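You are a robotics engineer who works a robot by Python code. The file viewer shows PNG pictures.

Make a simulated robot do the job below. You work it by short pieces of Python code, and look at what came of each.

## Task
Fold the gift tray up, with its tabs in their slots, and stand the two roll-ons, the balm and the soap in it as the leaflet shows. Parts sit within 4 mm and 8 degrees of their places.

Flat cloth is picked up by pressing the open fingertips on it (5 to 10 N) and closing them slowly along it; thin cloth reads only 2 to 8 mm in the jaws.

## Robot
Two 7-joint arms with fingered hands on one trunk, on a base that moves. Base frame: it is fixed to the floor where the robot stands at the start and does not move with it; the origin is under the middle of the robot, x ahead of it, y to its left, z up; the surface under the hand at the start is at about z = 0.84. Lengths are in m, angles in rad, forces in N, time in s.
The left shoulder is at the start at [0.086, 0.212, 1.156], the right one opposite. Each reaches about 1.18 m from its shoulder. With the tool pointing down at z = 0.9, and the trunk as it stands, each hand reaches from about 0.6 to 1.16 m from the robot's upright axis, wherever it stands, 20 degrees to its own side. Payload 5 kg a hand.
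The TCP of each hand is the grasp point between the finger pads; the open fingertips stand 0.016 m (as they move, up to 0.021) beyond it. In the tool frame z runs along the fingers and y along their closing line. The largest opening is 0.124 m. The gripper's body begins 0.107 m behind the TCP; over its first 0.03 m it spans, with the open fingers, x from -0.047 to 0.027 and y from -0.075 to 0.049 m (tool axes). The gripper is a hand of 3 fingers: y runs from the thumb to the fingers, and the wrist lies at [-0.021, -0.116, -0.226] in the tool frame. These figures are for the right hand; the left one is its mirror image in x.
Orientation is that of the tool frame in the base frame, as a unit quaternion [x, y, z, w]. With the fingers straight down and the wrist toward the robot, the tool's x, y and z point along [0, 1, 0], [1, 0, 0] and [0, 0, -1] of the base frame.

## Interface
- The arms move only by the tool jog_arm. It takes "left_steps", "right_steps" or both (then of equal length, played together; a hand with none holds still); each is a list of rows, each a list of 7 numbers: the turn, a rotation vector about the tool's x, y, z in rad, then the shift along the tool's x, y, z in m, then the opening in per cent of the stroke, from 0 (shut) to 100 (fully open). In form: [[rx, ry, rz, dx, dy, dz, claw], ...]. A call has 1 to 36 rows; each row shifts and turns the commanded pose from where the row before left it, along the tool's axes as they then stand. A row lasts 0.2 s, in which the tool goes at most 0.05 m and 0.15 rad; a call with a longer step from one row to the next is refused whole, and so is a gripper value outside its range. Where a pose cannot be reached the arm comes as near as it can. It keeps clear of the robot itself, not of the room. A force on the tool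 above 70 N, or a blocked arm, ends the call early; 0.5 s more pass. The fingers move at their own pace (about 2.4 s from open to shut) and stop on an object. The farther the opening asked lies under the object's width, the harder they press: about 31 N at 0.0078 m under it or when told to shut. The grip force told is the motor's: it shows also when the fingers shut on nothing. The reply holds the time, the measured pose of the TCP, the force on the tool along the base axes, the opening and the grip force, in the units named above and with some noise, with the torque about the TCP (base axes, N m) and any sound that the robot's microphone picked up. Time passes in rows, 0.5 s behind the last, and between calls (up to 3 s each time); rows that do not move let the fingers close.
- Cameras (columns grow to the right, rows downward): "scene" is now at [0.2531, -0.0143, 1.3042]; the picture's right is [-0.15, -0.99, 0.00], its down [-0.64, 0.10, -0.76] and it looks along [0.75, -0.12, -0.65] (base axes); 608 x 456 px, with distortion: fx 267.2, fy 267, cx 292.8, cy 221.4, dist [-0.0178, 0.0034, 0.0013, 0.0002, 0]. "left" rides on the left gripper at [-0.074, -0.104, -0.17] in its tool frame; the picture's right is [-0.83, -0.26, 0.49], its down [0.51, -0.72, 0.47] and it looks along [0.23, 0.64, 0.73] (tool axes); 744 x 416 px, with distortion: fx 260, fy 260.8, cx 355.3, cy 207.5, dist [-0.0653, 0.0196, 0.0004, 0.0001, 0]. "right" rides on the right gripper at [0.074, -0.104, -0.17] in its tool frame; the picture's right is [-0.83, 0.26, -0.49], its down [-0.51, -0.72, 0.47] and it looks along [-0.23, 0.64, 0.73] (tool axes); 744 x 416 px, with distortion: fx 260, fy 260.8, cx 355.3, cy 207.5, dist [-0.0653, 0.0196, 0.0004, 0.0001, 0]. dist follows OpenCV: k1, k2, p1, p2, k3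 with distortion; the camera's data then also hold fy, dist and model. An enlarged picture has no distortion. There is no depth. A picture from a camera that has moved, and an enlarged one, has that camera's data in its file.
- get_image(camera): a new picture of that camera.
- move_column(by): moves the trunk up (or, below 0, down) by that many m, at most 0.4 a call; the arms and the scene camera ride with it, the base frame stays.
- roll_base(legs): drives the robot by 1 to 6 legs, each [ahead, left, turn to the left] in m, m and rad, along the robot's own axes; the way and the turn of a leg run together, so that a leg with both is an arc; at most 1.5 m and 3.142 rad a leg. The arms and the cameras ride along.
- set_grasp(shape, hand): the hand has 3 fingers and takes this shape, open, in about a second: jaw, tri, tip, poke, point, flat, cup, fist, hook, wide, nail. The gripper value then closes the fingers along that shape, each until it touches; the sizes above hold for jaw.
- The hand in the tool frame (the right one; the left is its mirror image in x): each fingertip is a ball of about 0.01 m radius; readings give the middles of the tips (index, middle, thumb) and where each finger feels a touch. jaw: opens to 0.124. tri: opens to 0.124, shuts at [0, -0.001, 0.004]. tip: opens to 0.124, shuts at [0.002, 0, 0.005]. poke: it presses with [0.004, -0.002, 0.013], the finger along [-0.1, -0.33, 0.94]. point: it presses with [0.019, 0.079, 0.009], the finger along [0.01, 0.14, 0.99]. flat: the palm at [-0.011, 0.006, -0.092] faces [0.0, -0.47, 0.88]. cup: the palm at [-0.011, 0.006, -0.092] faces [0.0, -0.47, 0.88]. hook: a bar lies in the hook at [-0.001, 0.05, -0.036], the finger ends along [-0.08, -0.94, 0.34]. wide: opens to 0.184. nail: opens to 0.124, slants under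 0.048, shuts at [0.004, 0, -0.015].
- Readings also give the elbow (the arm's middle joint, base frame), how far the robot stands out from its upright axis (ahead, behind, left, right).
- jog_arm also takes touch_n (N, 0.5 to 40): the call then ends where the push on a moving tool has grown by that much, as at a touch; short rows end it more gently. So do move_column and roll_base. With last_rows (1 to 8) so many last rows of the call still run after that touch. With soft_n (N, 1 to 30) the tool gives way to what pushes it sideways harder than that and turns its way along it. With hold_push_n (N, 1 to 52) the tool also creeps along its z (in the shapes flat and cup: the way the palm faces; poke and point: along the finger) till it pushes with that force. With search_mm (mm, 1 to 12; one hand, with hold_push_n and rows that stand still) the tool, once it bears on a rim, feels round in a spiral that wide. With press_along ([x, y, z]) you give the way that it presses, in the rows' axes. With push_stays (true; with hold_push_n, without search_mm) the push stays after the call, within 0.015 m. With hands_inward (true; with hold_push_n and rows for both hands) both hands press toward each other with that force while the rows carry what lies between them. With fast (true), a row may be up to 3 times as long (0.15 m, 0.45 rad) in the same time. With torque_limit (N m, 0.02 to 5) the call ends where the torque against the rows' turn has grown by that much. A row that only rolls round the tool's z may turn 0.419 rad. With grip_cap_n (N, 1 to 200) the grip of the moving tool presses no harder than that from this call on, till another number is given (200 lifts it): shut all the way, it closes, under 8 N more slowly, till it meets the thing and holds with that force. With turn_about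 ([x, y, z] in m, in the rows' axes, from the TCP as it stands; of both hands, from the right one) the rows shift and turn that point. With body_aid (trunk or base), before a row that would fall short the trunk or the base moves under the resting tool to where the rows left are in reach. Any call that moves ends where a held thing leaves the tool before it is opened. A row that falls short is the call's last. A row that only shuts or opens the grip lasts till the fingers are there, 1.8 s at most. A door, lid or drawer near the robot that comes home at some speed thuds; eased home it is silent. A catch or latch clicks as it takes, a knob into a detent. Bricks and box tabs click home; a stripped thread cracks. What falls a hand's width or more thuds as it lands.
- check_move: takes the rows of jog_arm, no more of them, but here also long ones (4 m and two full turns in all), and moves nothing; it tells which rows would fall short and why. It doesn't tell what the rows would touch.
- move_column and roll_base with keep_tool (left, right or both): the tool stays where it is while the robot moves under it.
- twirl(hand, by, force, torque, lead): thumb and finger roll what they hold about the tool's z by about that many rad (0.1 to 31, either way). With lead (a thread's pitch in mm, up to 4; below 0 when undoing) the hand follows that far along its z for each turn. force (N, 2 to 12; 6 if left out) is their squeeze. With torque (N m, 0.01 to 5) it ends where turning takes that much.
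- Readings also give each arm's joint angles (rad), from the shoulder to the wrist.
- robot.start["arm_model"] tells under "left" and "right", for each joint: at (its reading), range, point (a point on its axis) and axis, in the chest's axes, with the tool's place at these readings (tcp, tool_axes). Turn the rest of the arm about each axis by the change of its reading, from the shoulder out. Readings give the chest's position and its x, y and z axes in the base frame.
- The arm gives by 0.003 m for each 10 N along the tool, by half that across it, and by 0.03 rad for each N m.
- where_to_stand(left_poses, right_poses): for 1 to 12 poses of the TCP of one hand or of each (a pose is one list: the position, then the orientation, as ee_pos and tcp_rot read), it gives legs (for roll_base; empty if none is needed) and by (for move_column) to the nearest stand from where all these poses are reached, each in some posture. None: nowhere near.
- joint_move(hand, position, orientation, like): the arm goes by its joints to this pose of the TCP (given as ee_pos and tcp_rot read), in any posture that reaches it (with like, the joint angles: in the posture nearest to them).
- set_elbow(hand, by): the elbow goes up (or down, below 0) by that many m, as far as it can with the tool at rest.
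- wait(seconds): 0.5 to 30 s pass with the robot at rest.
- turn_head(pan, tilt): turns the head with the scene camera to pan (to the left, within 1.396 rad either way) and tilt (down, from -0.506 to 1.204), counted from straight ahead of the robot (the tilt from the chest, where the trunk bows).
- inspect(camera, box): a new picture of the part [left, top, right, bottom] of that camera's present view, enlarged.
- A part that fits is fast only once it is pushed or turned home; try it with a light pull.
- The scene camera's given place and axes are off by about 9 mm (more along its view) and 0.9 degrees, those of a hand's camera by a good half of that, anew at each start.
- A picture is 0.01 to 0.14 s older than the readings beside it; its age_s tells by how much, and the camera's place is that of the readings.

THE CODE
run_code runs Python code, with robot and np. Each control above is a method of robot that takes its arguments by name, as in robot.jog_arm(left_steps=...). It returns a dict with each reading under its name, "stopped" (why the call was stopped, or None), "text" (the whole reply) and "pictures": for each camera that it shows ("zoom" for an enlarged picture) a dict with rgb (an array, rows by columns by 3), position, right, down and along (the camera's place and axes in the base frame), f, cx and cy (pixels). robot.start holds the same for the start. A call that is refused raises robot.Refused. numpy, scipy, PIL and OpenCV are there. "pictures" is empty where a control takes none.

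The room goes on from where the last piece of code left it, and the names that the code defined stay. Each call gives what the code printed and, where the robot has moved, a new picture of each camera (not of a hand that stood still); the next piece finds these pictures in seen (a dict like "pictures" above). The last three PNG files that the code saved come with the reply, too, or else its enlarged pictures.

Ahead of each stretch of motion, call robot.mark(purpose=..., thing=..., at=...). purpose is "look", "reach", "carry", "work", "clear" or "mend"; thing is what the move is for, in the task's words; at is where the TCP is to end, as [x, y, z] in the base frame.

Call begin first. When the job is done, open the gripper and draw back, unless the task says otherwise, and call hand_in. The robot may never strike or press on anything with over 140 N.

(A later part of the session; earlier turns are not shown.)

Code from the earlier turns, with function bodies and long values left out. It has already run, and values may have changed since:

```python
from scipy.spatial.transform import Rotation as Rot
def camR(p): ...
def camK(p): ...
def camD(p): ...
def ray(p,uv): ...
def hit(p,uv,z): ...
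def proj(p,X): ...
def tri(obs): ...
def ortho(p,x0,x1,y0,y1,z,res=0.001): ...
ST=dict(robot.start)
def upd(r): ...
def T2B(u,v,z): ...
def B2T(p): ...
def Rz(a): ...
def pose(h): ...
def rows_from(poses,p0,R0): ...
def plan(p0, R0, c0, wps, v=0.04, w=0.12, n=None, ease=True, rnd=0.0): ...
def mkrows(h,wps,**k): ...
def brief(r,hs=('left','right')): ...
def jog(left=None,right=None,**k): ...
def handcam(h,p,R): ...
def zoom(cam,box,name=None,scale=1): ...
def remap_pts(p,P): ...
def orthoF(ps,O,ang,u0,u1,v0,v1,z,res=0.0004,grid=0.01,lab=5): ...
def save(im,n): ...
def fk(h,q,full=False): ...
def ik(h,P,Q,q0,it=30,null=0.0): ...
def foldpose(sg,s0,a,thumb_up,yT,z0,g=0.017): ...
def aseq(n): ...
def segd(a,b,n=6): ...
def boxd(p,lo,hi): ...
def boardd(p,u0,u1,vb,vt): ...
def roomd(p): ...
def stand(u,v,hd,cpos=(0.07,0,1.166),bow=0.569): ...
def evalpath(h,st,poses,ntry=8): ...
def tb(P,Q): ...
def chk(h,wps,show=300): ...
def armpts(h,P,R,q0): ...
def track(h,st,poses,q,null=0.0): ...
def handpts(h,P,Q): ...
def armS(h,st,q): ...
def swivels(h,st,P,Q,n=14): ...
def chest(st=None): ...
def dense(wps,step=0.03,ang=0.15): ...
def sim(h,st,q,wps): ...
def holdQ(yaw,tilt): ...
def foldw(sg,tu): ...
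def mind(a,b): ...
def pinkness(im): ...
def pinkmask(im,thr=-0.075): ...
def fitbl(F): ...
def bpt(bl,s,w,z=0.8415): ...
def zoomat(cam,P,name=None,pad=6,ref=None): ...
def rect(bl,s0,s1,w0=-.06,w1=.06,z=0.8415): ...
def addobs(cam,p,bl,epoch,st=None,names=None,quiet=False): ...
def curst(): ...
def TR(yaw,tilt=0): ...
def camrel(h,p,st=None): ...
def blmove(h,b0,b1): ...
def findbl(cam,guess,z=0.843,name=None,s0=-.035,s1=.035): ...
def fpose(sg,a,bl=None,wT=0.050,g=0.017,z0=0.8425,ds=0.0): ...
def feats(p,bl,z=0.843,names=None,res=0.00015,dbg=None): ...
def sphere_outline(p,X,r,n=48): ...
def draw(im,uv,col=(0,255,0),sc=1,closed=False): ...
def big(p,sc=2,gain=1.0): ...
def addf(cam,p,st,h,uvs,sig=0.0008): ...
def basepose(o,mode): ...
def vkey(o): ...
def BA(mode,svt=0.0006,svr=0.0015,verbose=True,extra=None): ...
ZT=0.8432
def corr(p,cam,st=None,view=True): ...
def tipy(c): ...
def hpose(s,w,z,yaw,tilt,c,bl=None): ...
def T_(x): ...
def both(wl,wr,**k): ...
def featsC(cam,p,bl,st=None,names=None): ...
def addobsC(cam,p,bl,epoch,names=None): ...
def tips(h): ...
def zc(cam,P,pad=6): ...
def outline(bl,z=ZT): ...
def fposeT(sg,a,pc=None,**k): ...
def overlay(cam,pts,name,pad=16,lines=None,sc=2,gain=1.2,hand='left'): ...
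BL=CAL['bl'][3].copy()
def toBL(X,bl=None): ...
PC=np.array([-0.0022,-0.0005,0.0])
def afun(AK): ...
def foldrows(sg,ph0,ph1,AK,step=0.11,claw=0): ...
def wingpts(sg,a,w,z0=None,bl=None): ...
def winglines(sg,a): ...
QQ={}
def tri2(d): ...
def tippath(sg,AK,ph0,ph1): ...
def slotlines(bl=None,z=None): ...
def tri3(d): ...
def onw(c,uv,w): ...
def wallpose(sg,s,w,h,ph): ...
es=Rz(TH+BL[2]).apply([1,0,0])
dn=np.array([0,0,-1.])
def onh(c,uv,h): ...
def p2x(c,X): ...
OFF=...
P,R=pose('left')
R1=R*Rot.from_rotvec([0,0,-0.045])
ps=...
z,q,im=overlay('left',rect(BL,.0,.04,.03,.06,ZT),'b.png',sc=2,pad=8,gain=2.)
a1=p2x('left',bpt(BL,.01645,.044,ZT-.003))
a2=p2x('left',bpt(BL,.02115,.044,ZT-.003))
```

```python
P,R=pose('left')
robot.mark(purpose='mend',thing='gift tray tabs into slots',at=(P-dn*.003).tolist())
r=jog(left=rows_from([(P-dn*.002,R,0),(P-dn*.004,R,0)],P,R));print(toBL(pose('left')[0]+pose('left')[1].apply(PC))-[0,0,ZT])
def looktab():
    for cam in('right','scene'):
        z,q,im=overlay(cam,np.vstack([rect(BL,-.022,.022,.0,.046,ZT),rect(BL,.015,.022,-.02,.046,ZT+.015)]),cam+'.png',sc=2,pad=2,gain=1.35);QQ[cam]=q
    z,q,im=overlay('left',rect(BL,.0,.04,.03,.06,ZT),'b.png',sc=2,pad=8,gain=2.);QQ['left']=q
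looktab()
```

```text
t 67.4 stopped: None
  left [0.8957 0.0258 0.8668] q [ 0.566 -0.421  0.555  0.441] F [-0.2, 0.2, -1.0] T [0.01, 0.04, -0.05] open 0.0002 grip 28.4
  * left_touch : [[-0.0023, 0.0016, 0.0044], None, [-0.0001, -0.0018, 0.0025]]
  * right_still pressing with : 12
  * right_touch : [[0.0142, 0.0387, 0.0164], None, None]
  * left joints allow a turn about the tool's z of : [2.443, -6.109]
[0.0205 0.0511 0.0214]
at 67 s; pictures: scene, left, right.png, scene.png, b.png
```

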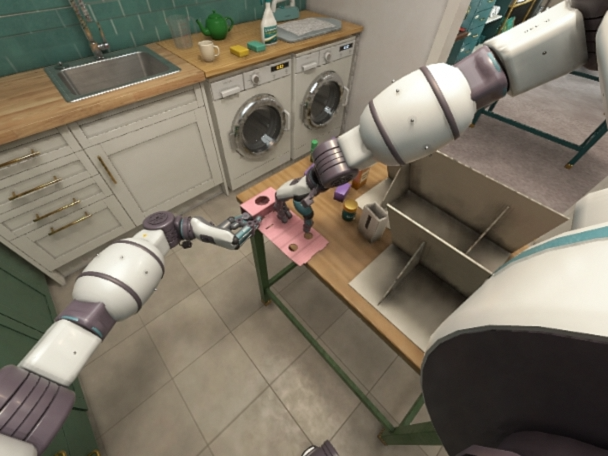

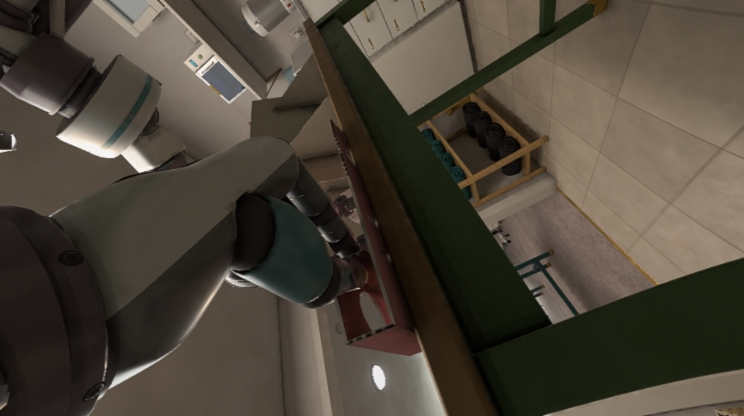

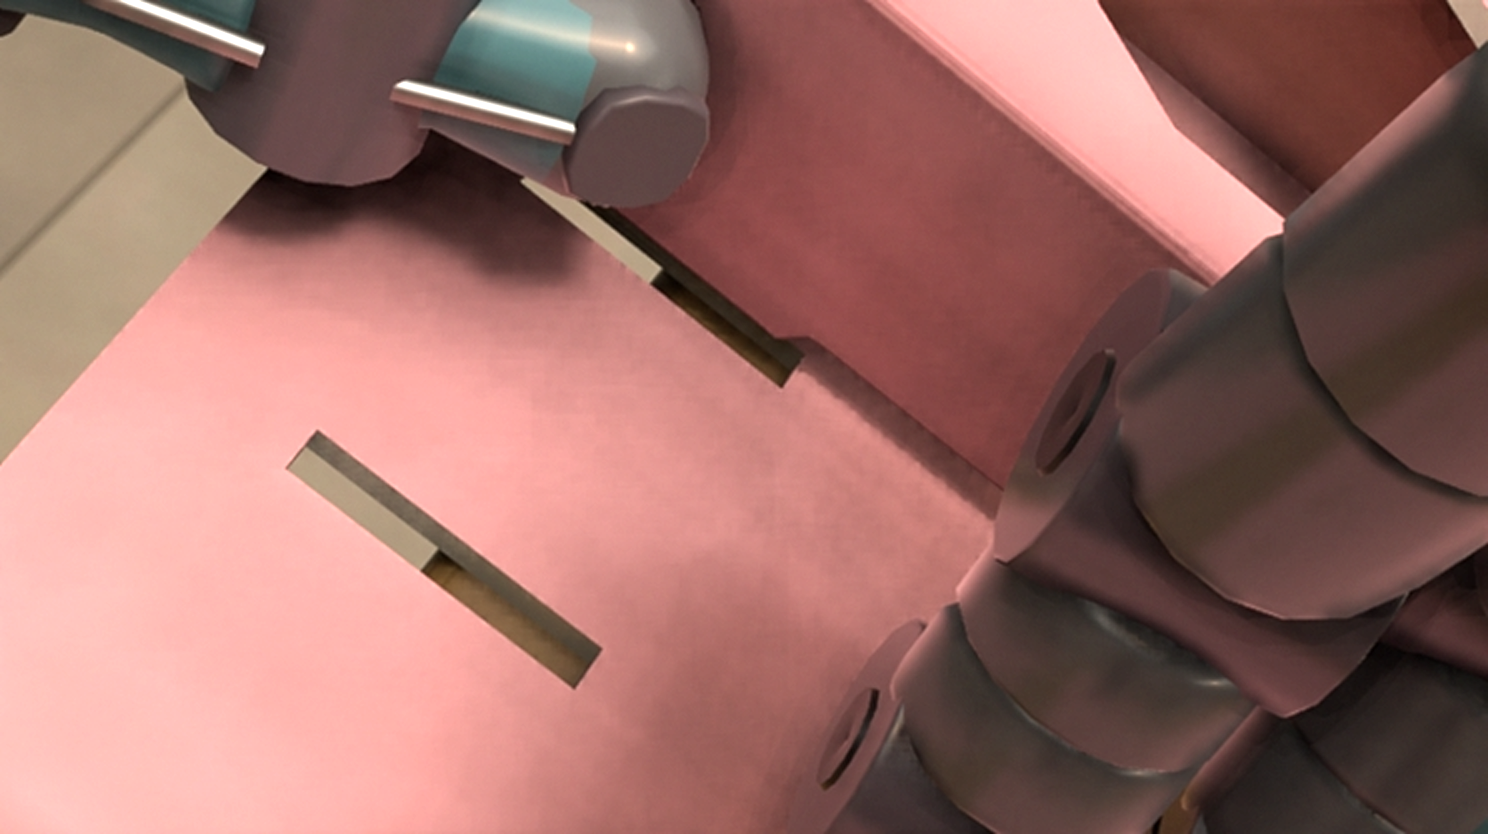

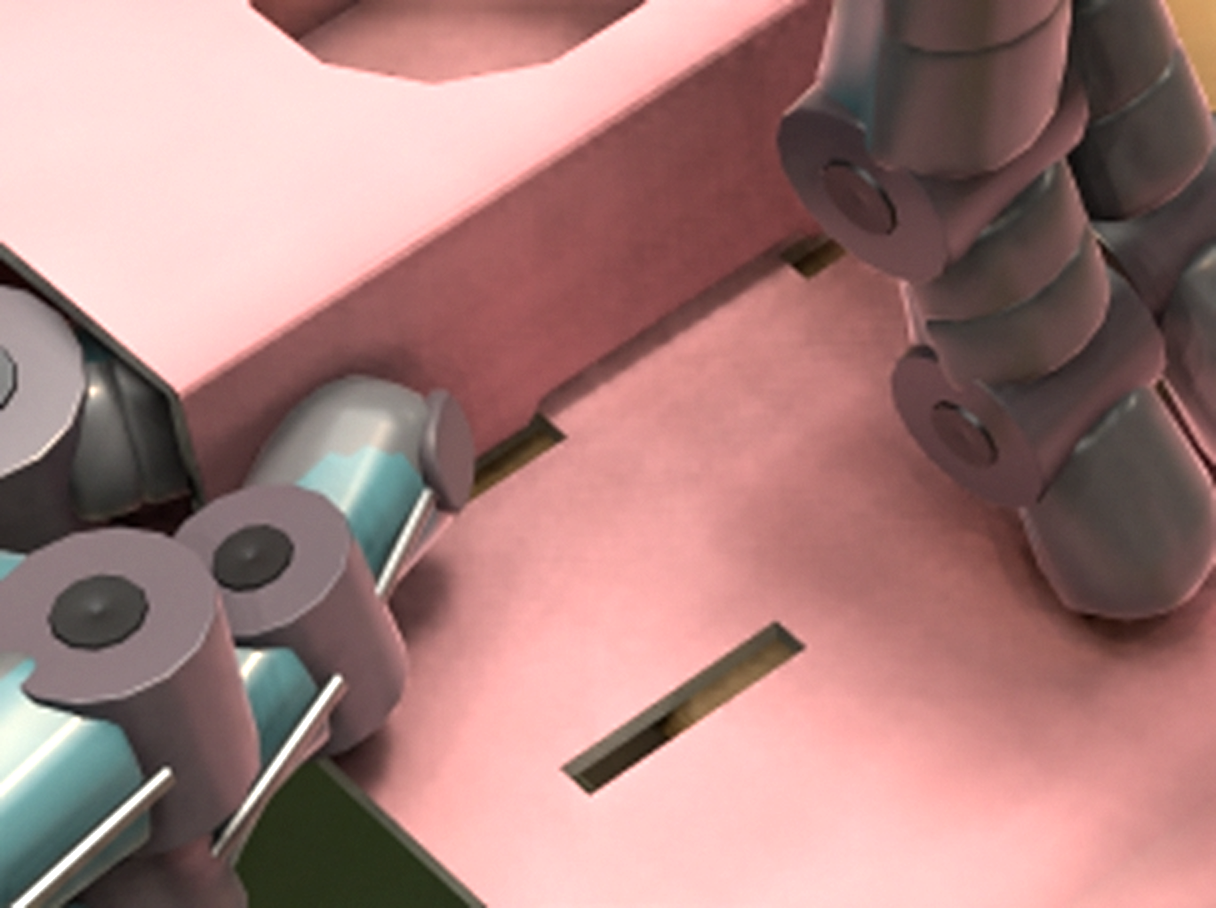

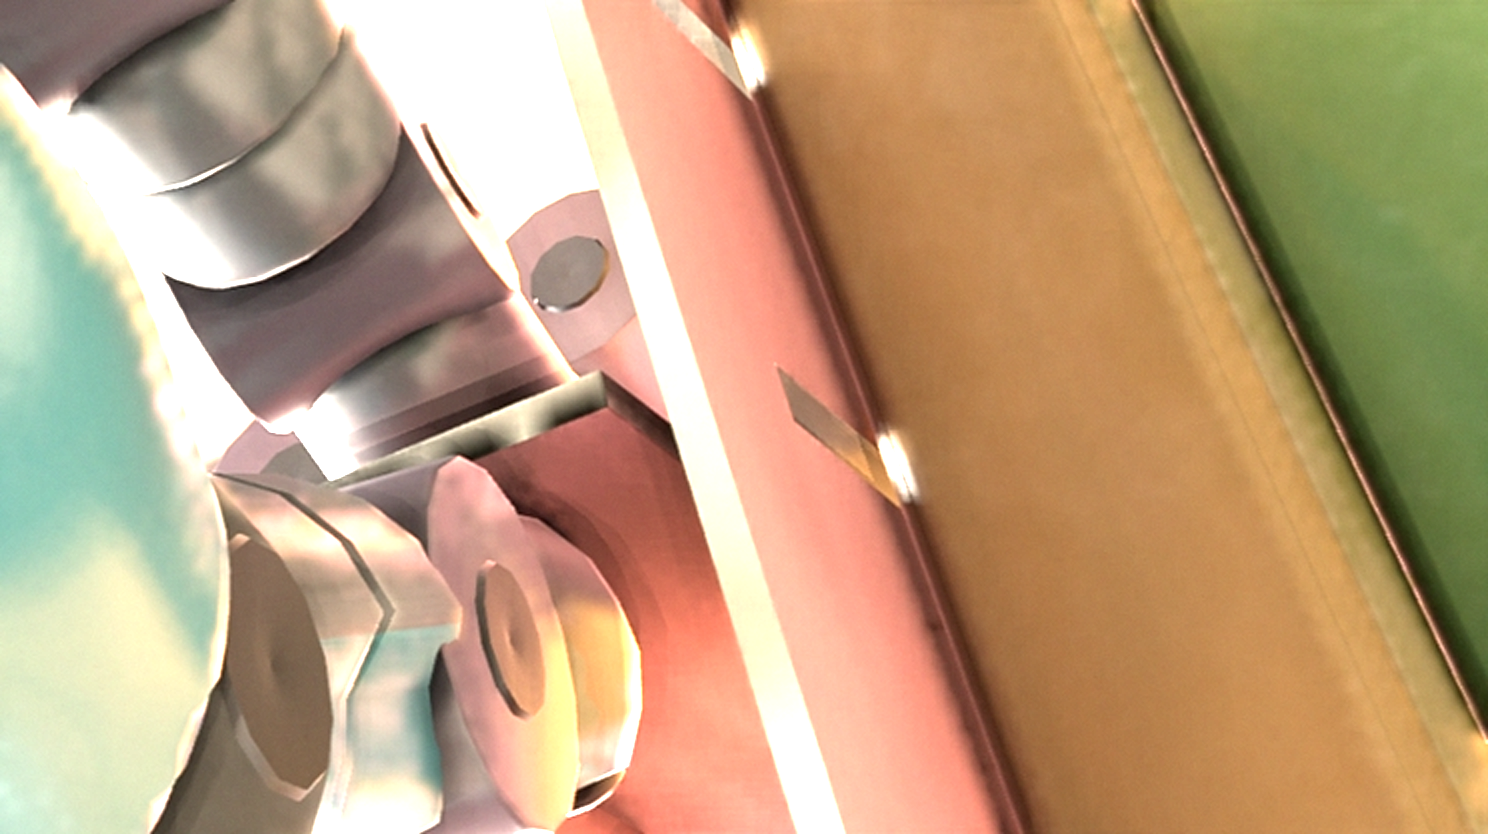

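```python
def leftmeas(c1,c2,outer,inner,upper=None):
    a1=p2x('left',bpt(BL,.01645,.044,ZT-.003));a2=p2x('left',bpt(BL,.02115,.044,ZT-.003))
    OFF['left']=(np.array(c1)-a1+np.array(c2)-a2)/2
    print('wall corner outer, inner',onw('left',outer,.057),onw('left',inner,.057),'upper',upper and onw('left',upper,.0595))
leftmeas((776,364),(795,419),(602,372),(605,407),(330,482))
P,R=pose('left');R1=R*Rot.from_rotvec([0,0,-0.05])
r=jog(left=rows_from([(P-es*.0007,R*Rot.from_rotvec([0,0,-.025]),0),(P-es*.0012,R1,0)],P,R));print(toBL(pose('left')[0]+pose('left')[1].apply(PC))-[0,0,ZT])
looktab()
```

```text
wall corner outer, inner [0.0186 0.057  0.0048] [0.0211 0.057  0.0053] upper [0.0177 0.0595 0.0253]
t 68.2 stopped: None
  left [0.8945 0.0248 0.8662] q [ 0.578 -0.406  0.542  0.455] F [0.2, -0.3, 0.8] T [0.0, 0.03, -0.02] open 0.0002 grip 28.5
  * left_touch : [[-0.0028, 0.0005, 0.0043], None, [-0.0013, -0.0015, 0.0029]]
  * right_still pressing with : 12
  * right_touch : [[0.014, 0.0392, 0.0162], None, None]
  * left joints allow a turn about the tool's z of : [2.443, -6.109]
[0.019  0.0504 0.0208]
at 68 s; pictures: scene, left, right.png, scene.png, b.png
```

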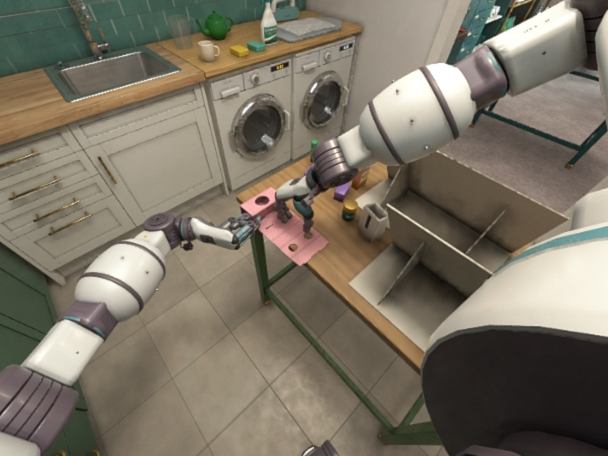

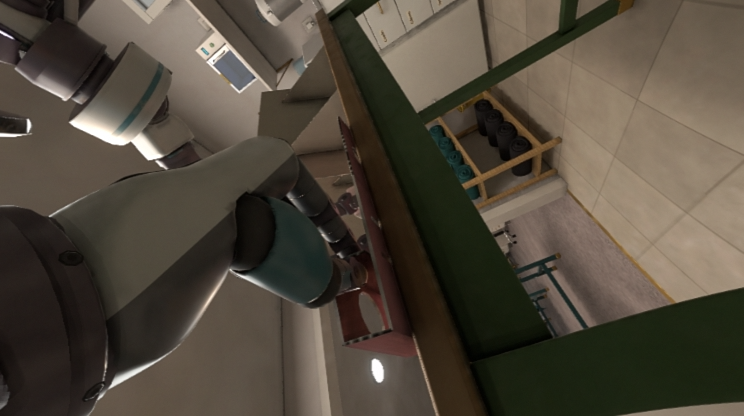

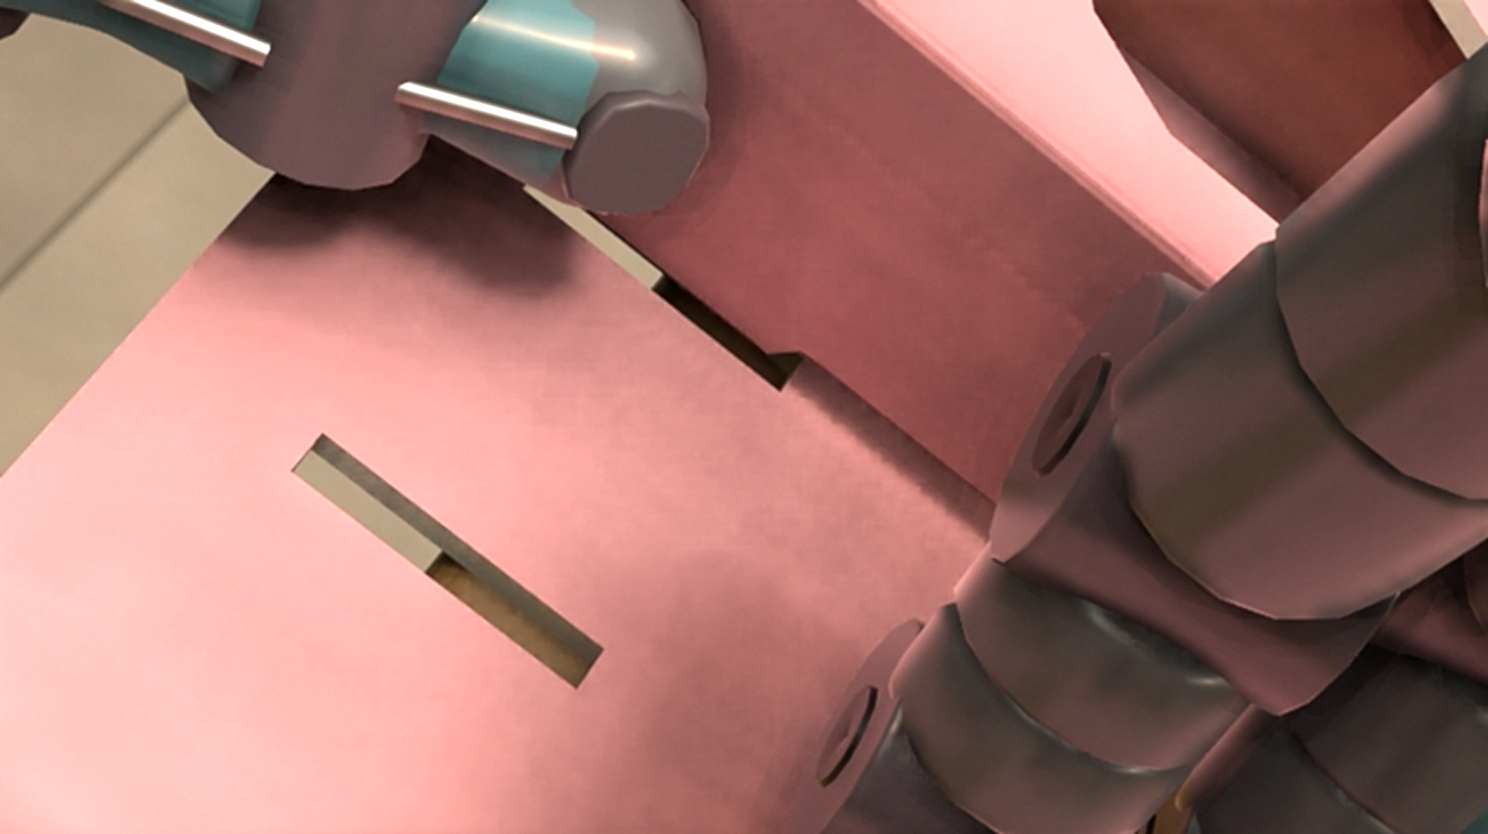

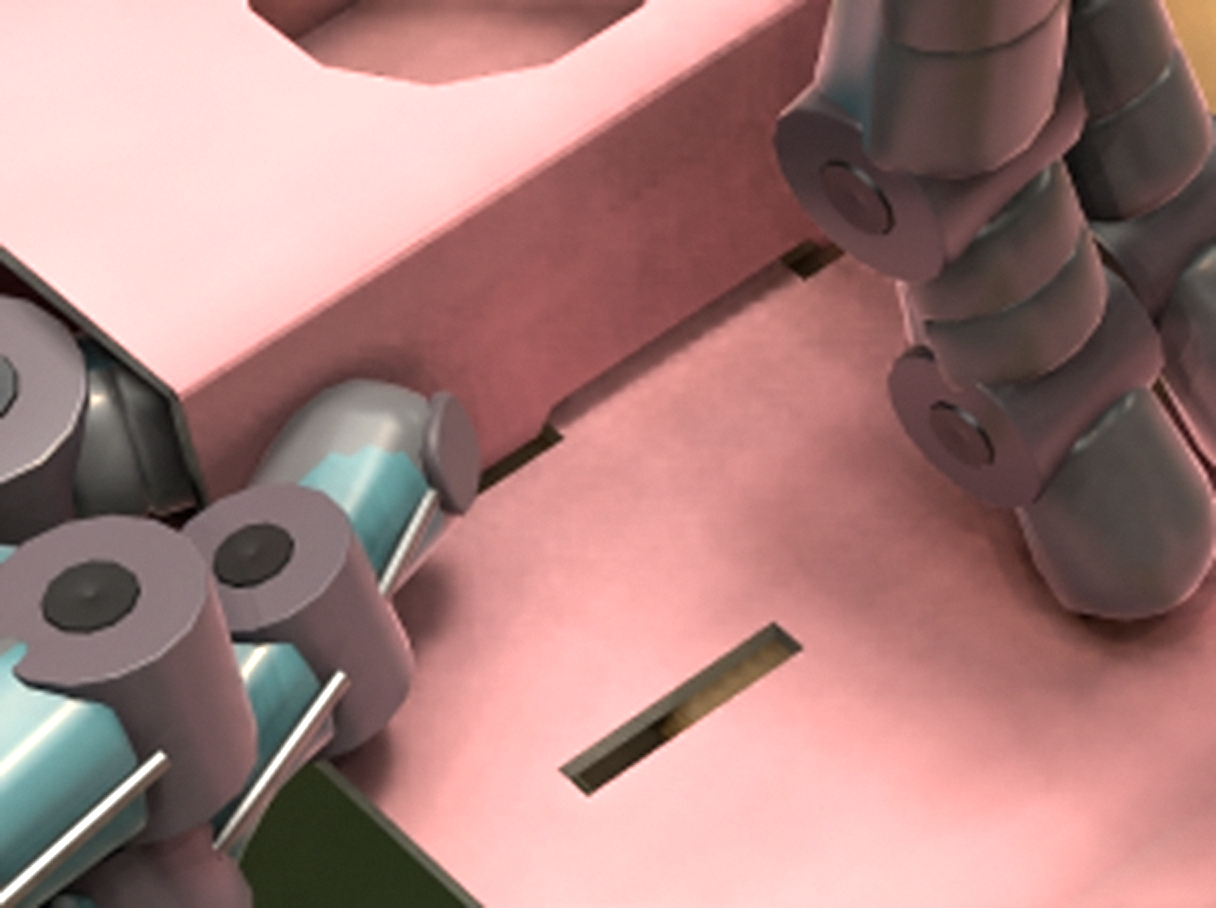

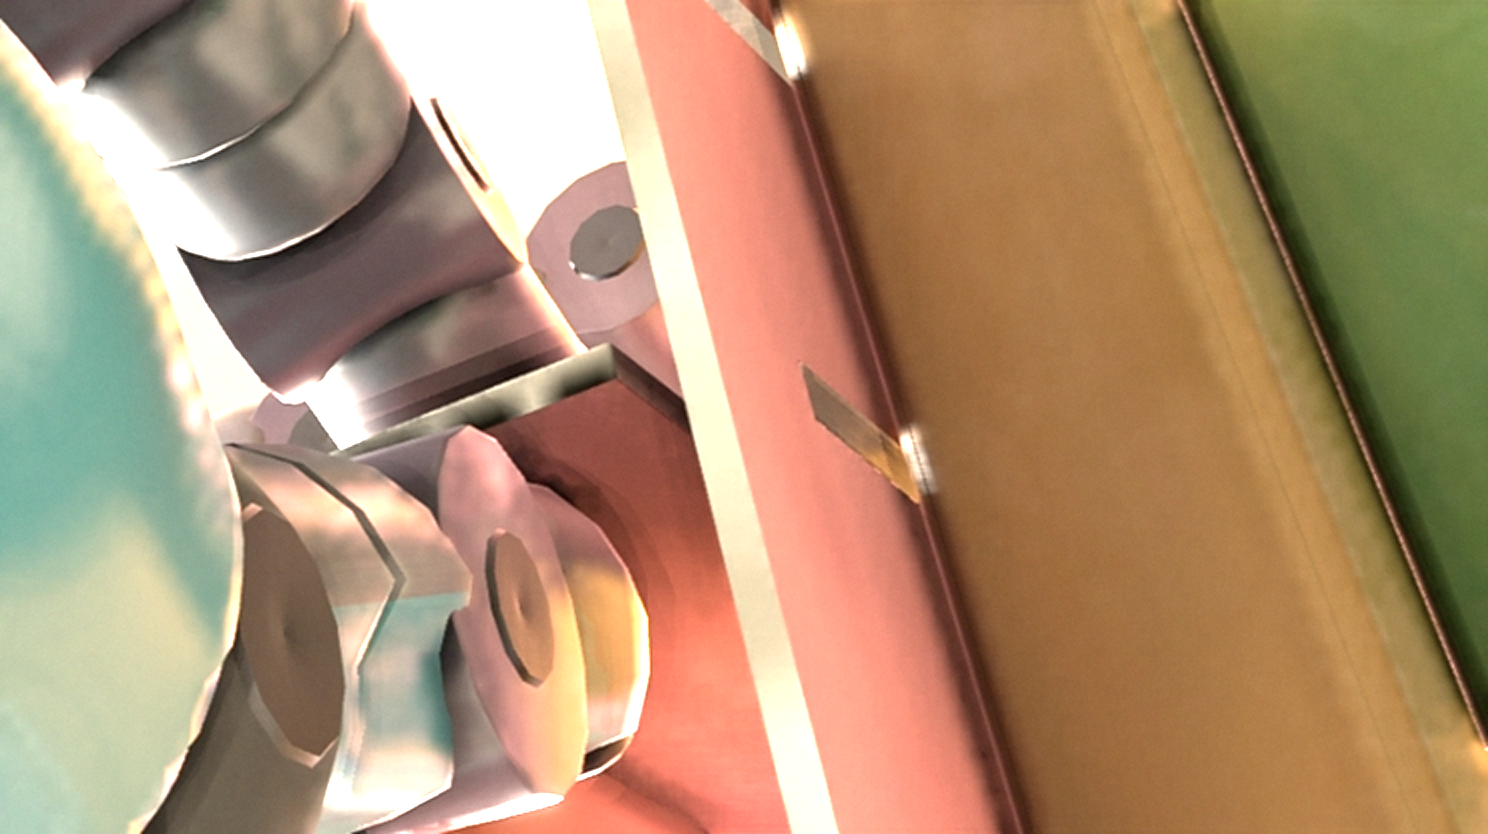

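```python
leftmeas((800,361),(816,417),(612,343),(616,377),(340,451))
OFF['right']=np.array([781.,391])-p2x('right',slotlines()[3][0]);OFF['scene']=np.array([564.,437])-p2x('scene',slotlines()[3][0])
print('tab tip at h=2',onh('right',(767,354),0.002),onh('scene',(544,430),0.002))
```

```text
wall corner outer, inner [0.0166 0.057  0.0053] [0.0192 0.057  0.0056] upper [0.0168 0.0595 0.0261]
tab tip at h=2 [0.017 0.019 0.002] [0.0171 0.0179 0.002 ]
at 68 s; pictures: none, as the robot has not moved
```

```python
P,R=pose('left')
robot.mark(purpose='work',thing='gift tray tabs into slots',at=(P+dn*.005).tolist())
ps=[(P+es*.0005+dn*(.001*i),R,0) for i in range(1,16)]
r=jog(left=rows_from(ps,P,R),touch_n=14);print(toBL(pose('left')[0]+pose('left')[1].apply(PC))-[0,0,ZT])
looktab()
```

```text
t 71.5 stopped: stopped in row 14 (left hand): the force on the tool changed by as much as was asked; the commanded pose now lies on the row's line, as far along as the tool got
  left [0.8951 0.0239 0.8614] q [ 0.573 -0.407  0.544  0.457] F [-0.3, 1.0, 2.1] T [0.02, 0.0, -0.03] open 0.0002 grip 28.2
  * left_touch : [[-0.0035, 0.0009, 0.0043], None, [-0.0006, -0.0017, 0.0031]]
  * right_still pressing with : 12
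  * right_touch : [[0.0137, 0.0395, 0.0161], None, None]
  * left joints allow a turn about the tool's z of : [2.443, -6.109]
  * heard : click, click
  * stopped in row 14 (left hand) : the force on the tool changed by as much as was asked; the commanded pose now lies on the row's line, as far along as the tool got
[0.0193 0.0494 0.016 ]
at 71 s; pictures: scene, left, right.png, scene.png, b.png
```

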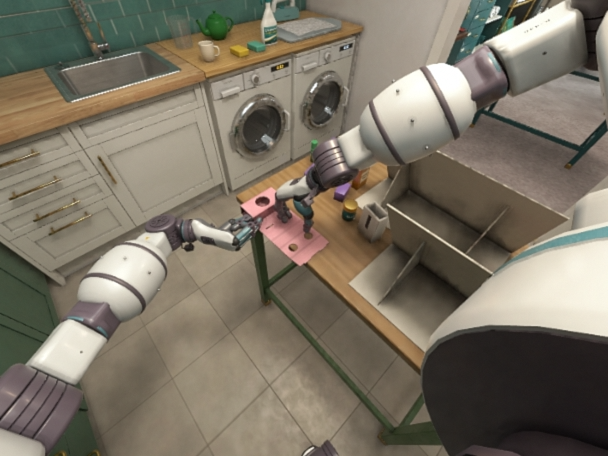

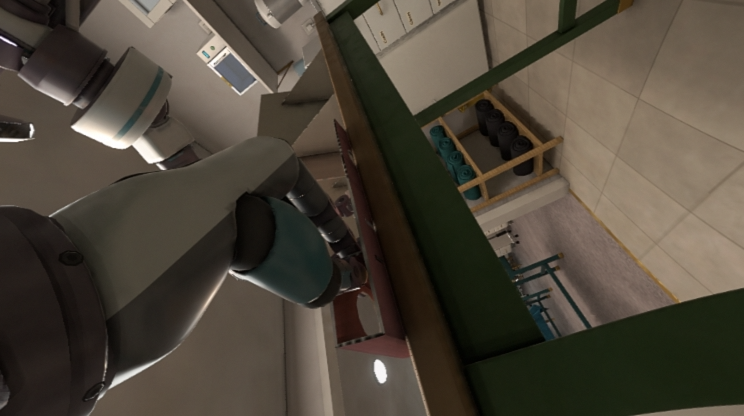

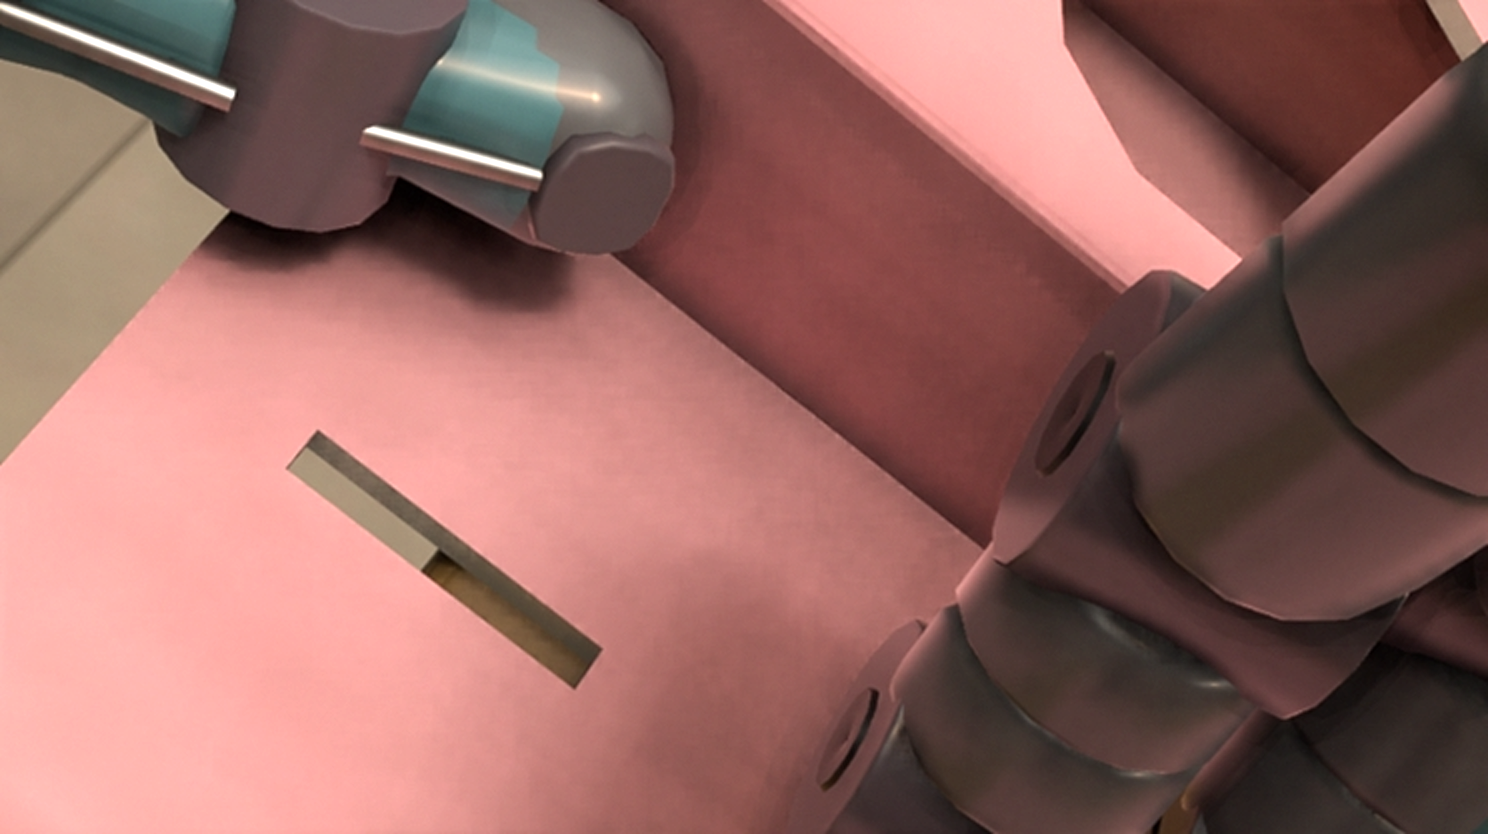

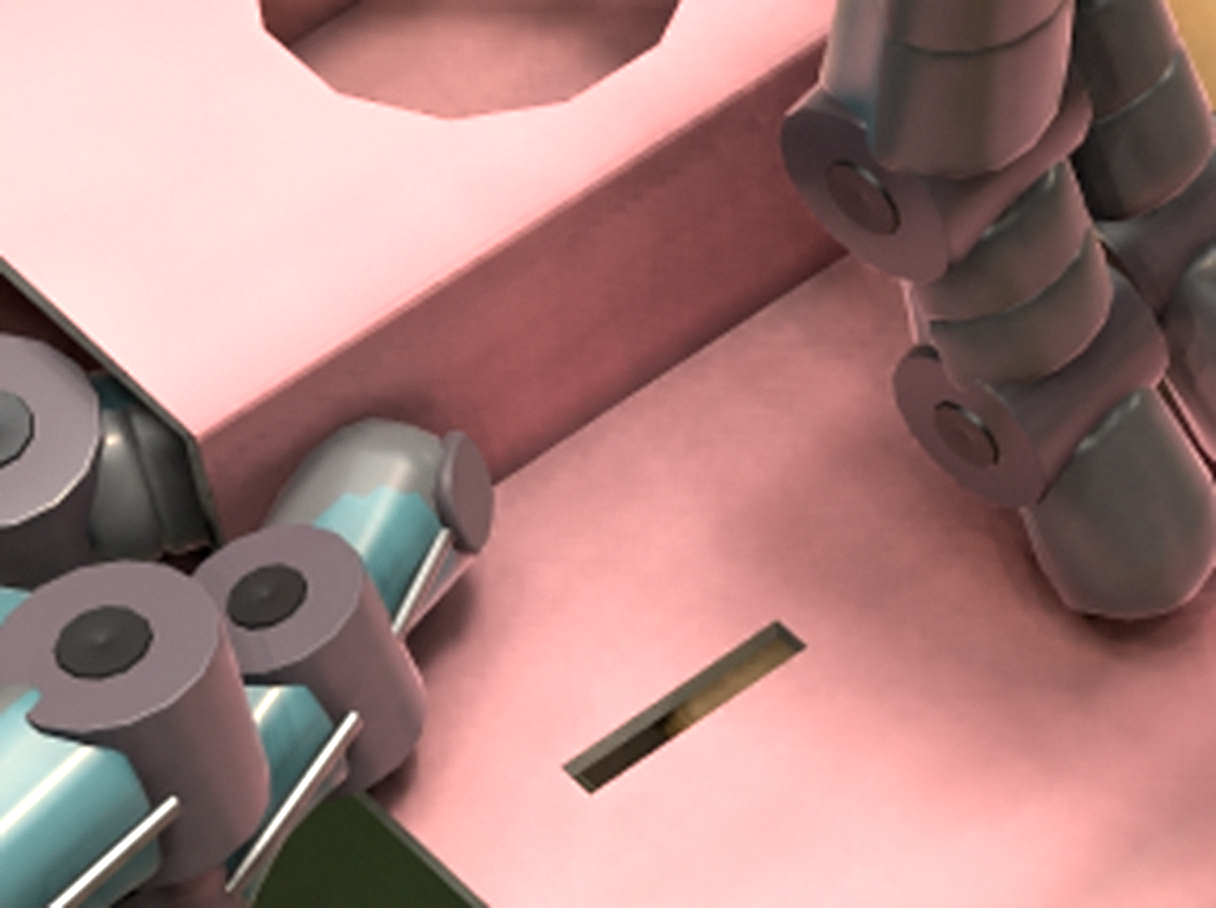

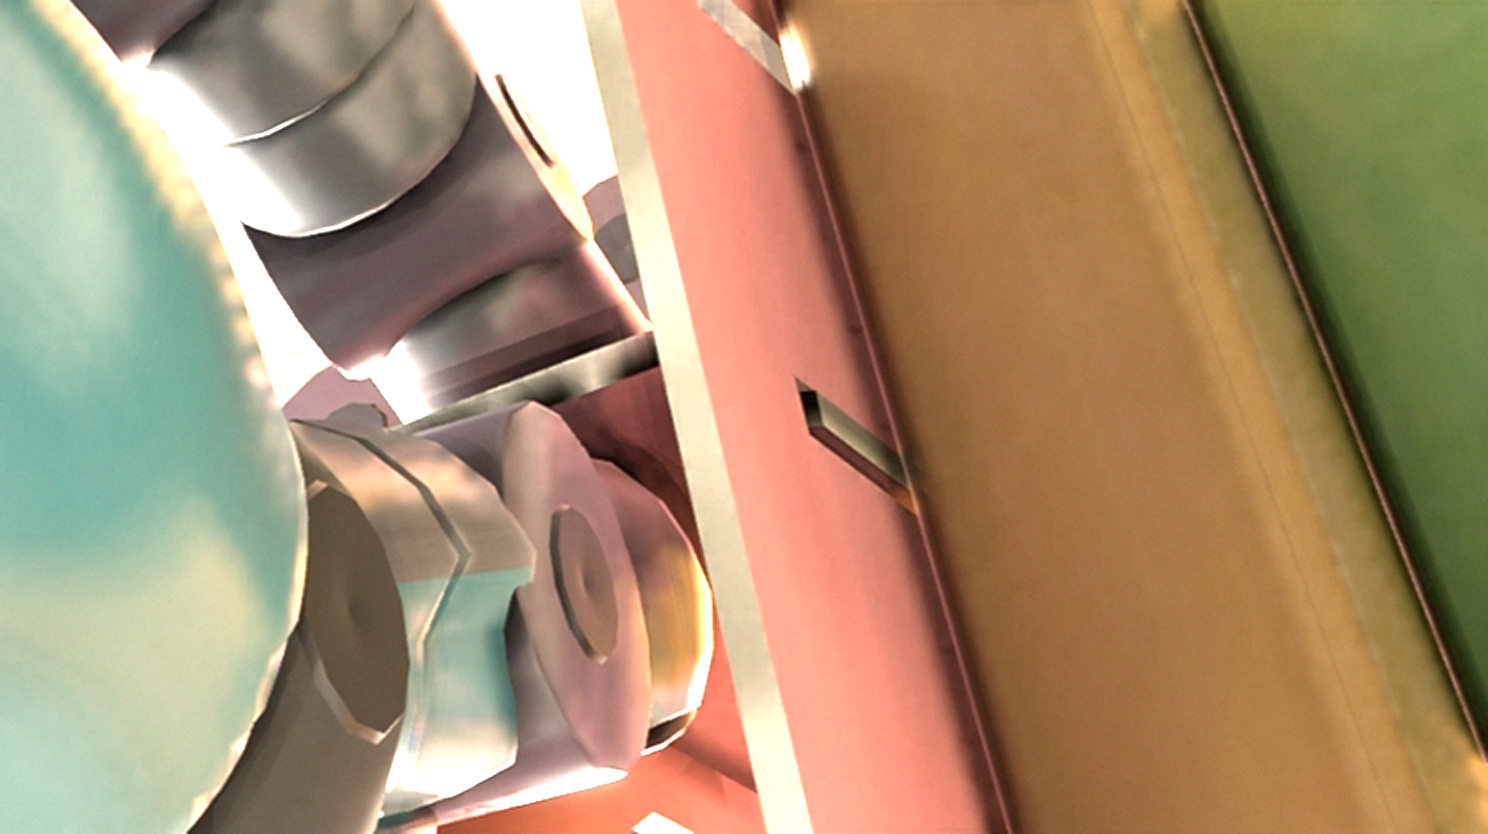

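```python
P,R=pose('left')
robot.mark(purpose='work',thing='gift tray tabs (light pull)',at=(P-dn*.003).tolist())
r=jog(left=rows_from([(P-dn*.0015,R,0),(P-dn*.003,R,0),(P-dn*.004,R,0),(P-dn*.004,R,0),(P-dn*.004,R,0)],P,R));print(toBL(pose('left')[0]+pose('left')[1].apply(PC))-[0,0,ZT])
z,q,im=overlay('left',rect(BL,.0,.04,.03,.06,ZT),'b.png',sc=1,pad=8,gain=2.)
st=curst()
H2=hpose(0.056,-0.040,ZT+.0351,0.15,0.17,45)
for yaw,tilt,c in[(0.15,.17,45),(0.5,.17,20),(0.9,.2,20),(1.3,.25,20),(-.3,.17,20)]:
    H2=hpose(0.056,-0.038,ZT+.0351,yaw,tilt,c)
    s=sim('right',st,ST['right_joint angles'],[T_((pose('right')[0]+[0,0,.06],pose('right')[1])),T_(H2)])
    print(yaw,tilt,c,'e %.3f cl %.3f mg %.2f'%(s['e'],s['cl'],s['mg']),'cam',toBL(handcam('right',*H2)['position']),np.round(proj(handcam('right',*H2),[bpt(BL,-.0188,.03),bpt(BL,-.0188,-.03),bpt(BL,-.0188,-.057)])).tolist(),'thumb',toBL(H2[0]+H2[1].apply([0,-tipy(c),.004])))
```

```text
t 72.5 stopped: None
  left [0.8954 0.0244 0.8642] q [ 0.579 -0.407  0.542  0.453] F [-1.8, 0.1, -1.0] T [-0.03, 0.03, -0.04] open 0.0002 grip 27.8
  * left_mean force : [-2.18, -0.29, -0.58]
  * left_touch : [[-0.0026, 0.0013, 0.0034], None, [-0.0008, -0.0009, 0.0021]]
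  * right_mean force : [0.66, 0.63, 11.89]
  * right_still pressing with : 12
  * right_touch : [[0.0145, 0.0397, 0.0159], None, None]
  * left joints allow a turn about the tool's z of : [2.443, -6.109]
[0.0197 0.0498 0.0188]
0.15 0.17 45 e 0.000 cl 0.146 mg 0.31 cam [-0.0671  0.0251  1.0877] [[254.0, 261.0], [308.0, 298.0], [331.0, 314.0]] thumb [-0.0183 -0.0446  0.9036]
0.5 0.17 20 e 0.000 cl 0.146 mg 0.19 cam [-0.0678 -0.0138  1.0851] [[246.0, 236.0], [283.0, 292.0], [301.0, 317.0]] thumb [ 0.0155 -0.0554  0.8984]
0.9 0.2 20 e 0.000 cl 0.139 mg 0.22 cam [-0.0637 -0.0593  1.0879] [[263.0, 197.0], [274.0, 258.0], [280.0, 288.0]] thumb [ 0.0256 -0.0696  0.8997]
1.3 0.25 20 e 0.000 cl 0.145 mg 0.20 cam [-0.0431 -0.0947  1.0923] [[293.0, 170.0], [280.0, 225.0], [273.0, 253.0]] thumb [ 0.0405 -0.0784  0.9019]
-0.3 0.17 20 e 0.000 cl 0.146 mg 0.32 cam [-0.0129  0.0677  1.0851] [[267.0, 325.0], [334.0, 330.0], [360.0, 332.0]] thumb [ 0.0153 -0.0211  0.8984]
at 73 s; pictures: scene, b.png
```

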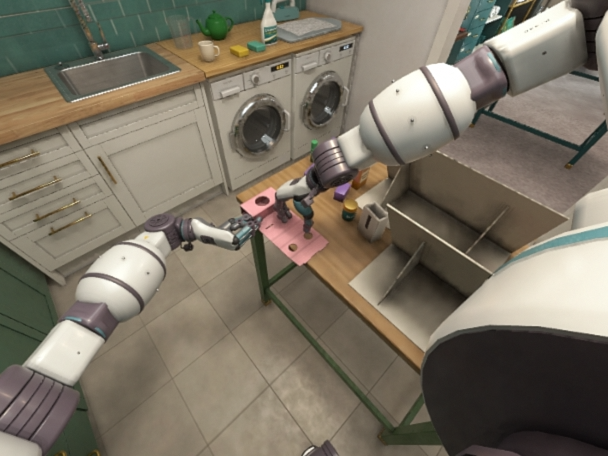

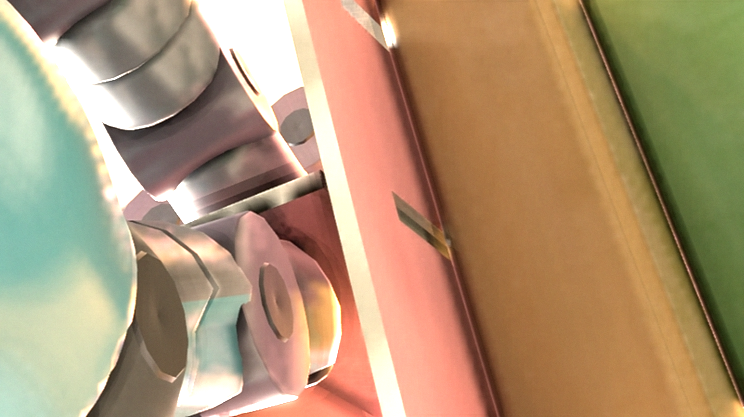

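```python
looktab()
```

```text
at 73 s; pictures: right.png, scene.png, b.png
```

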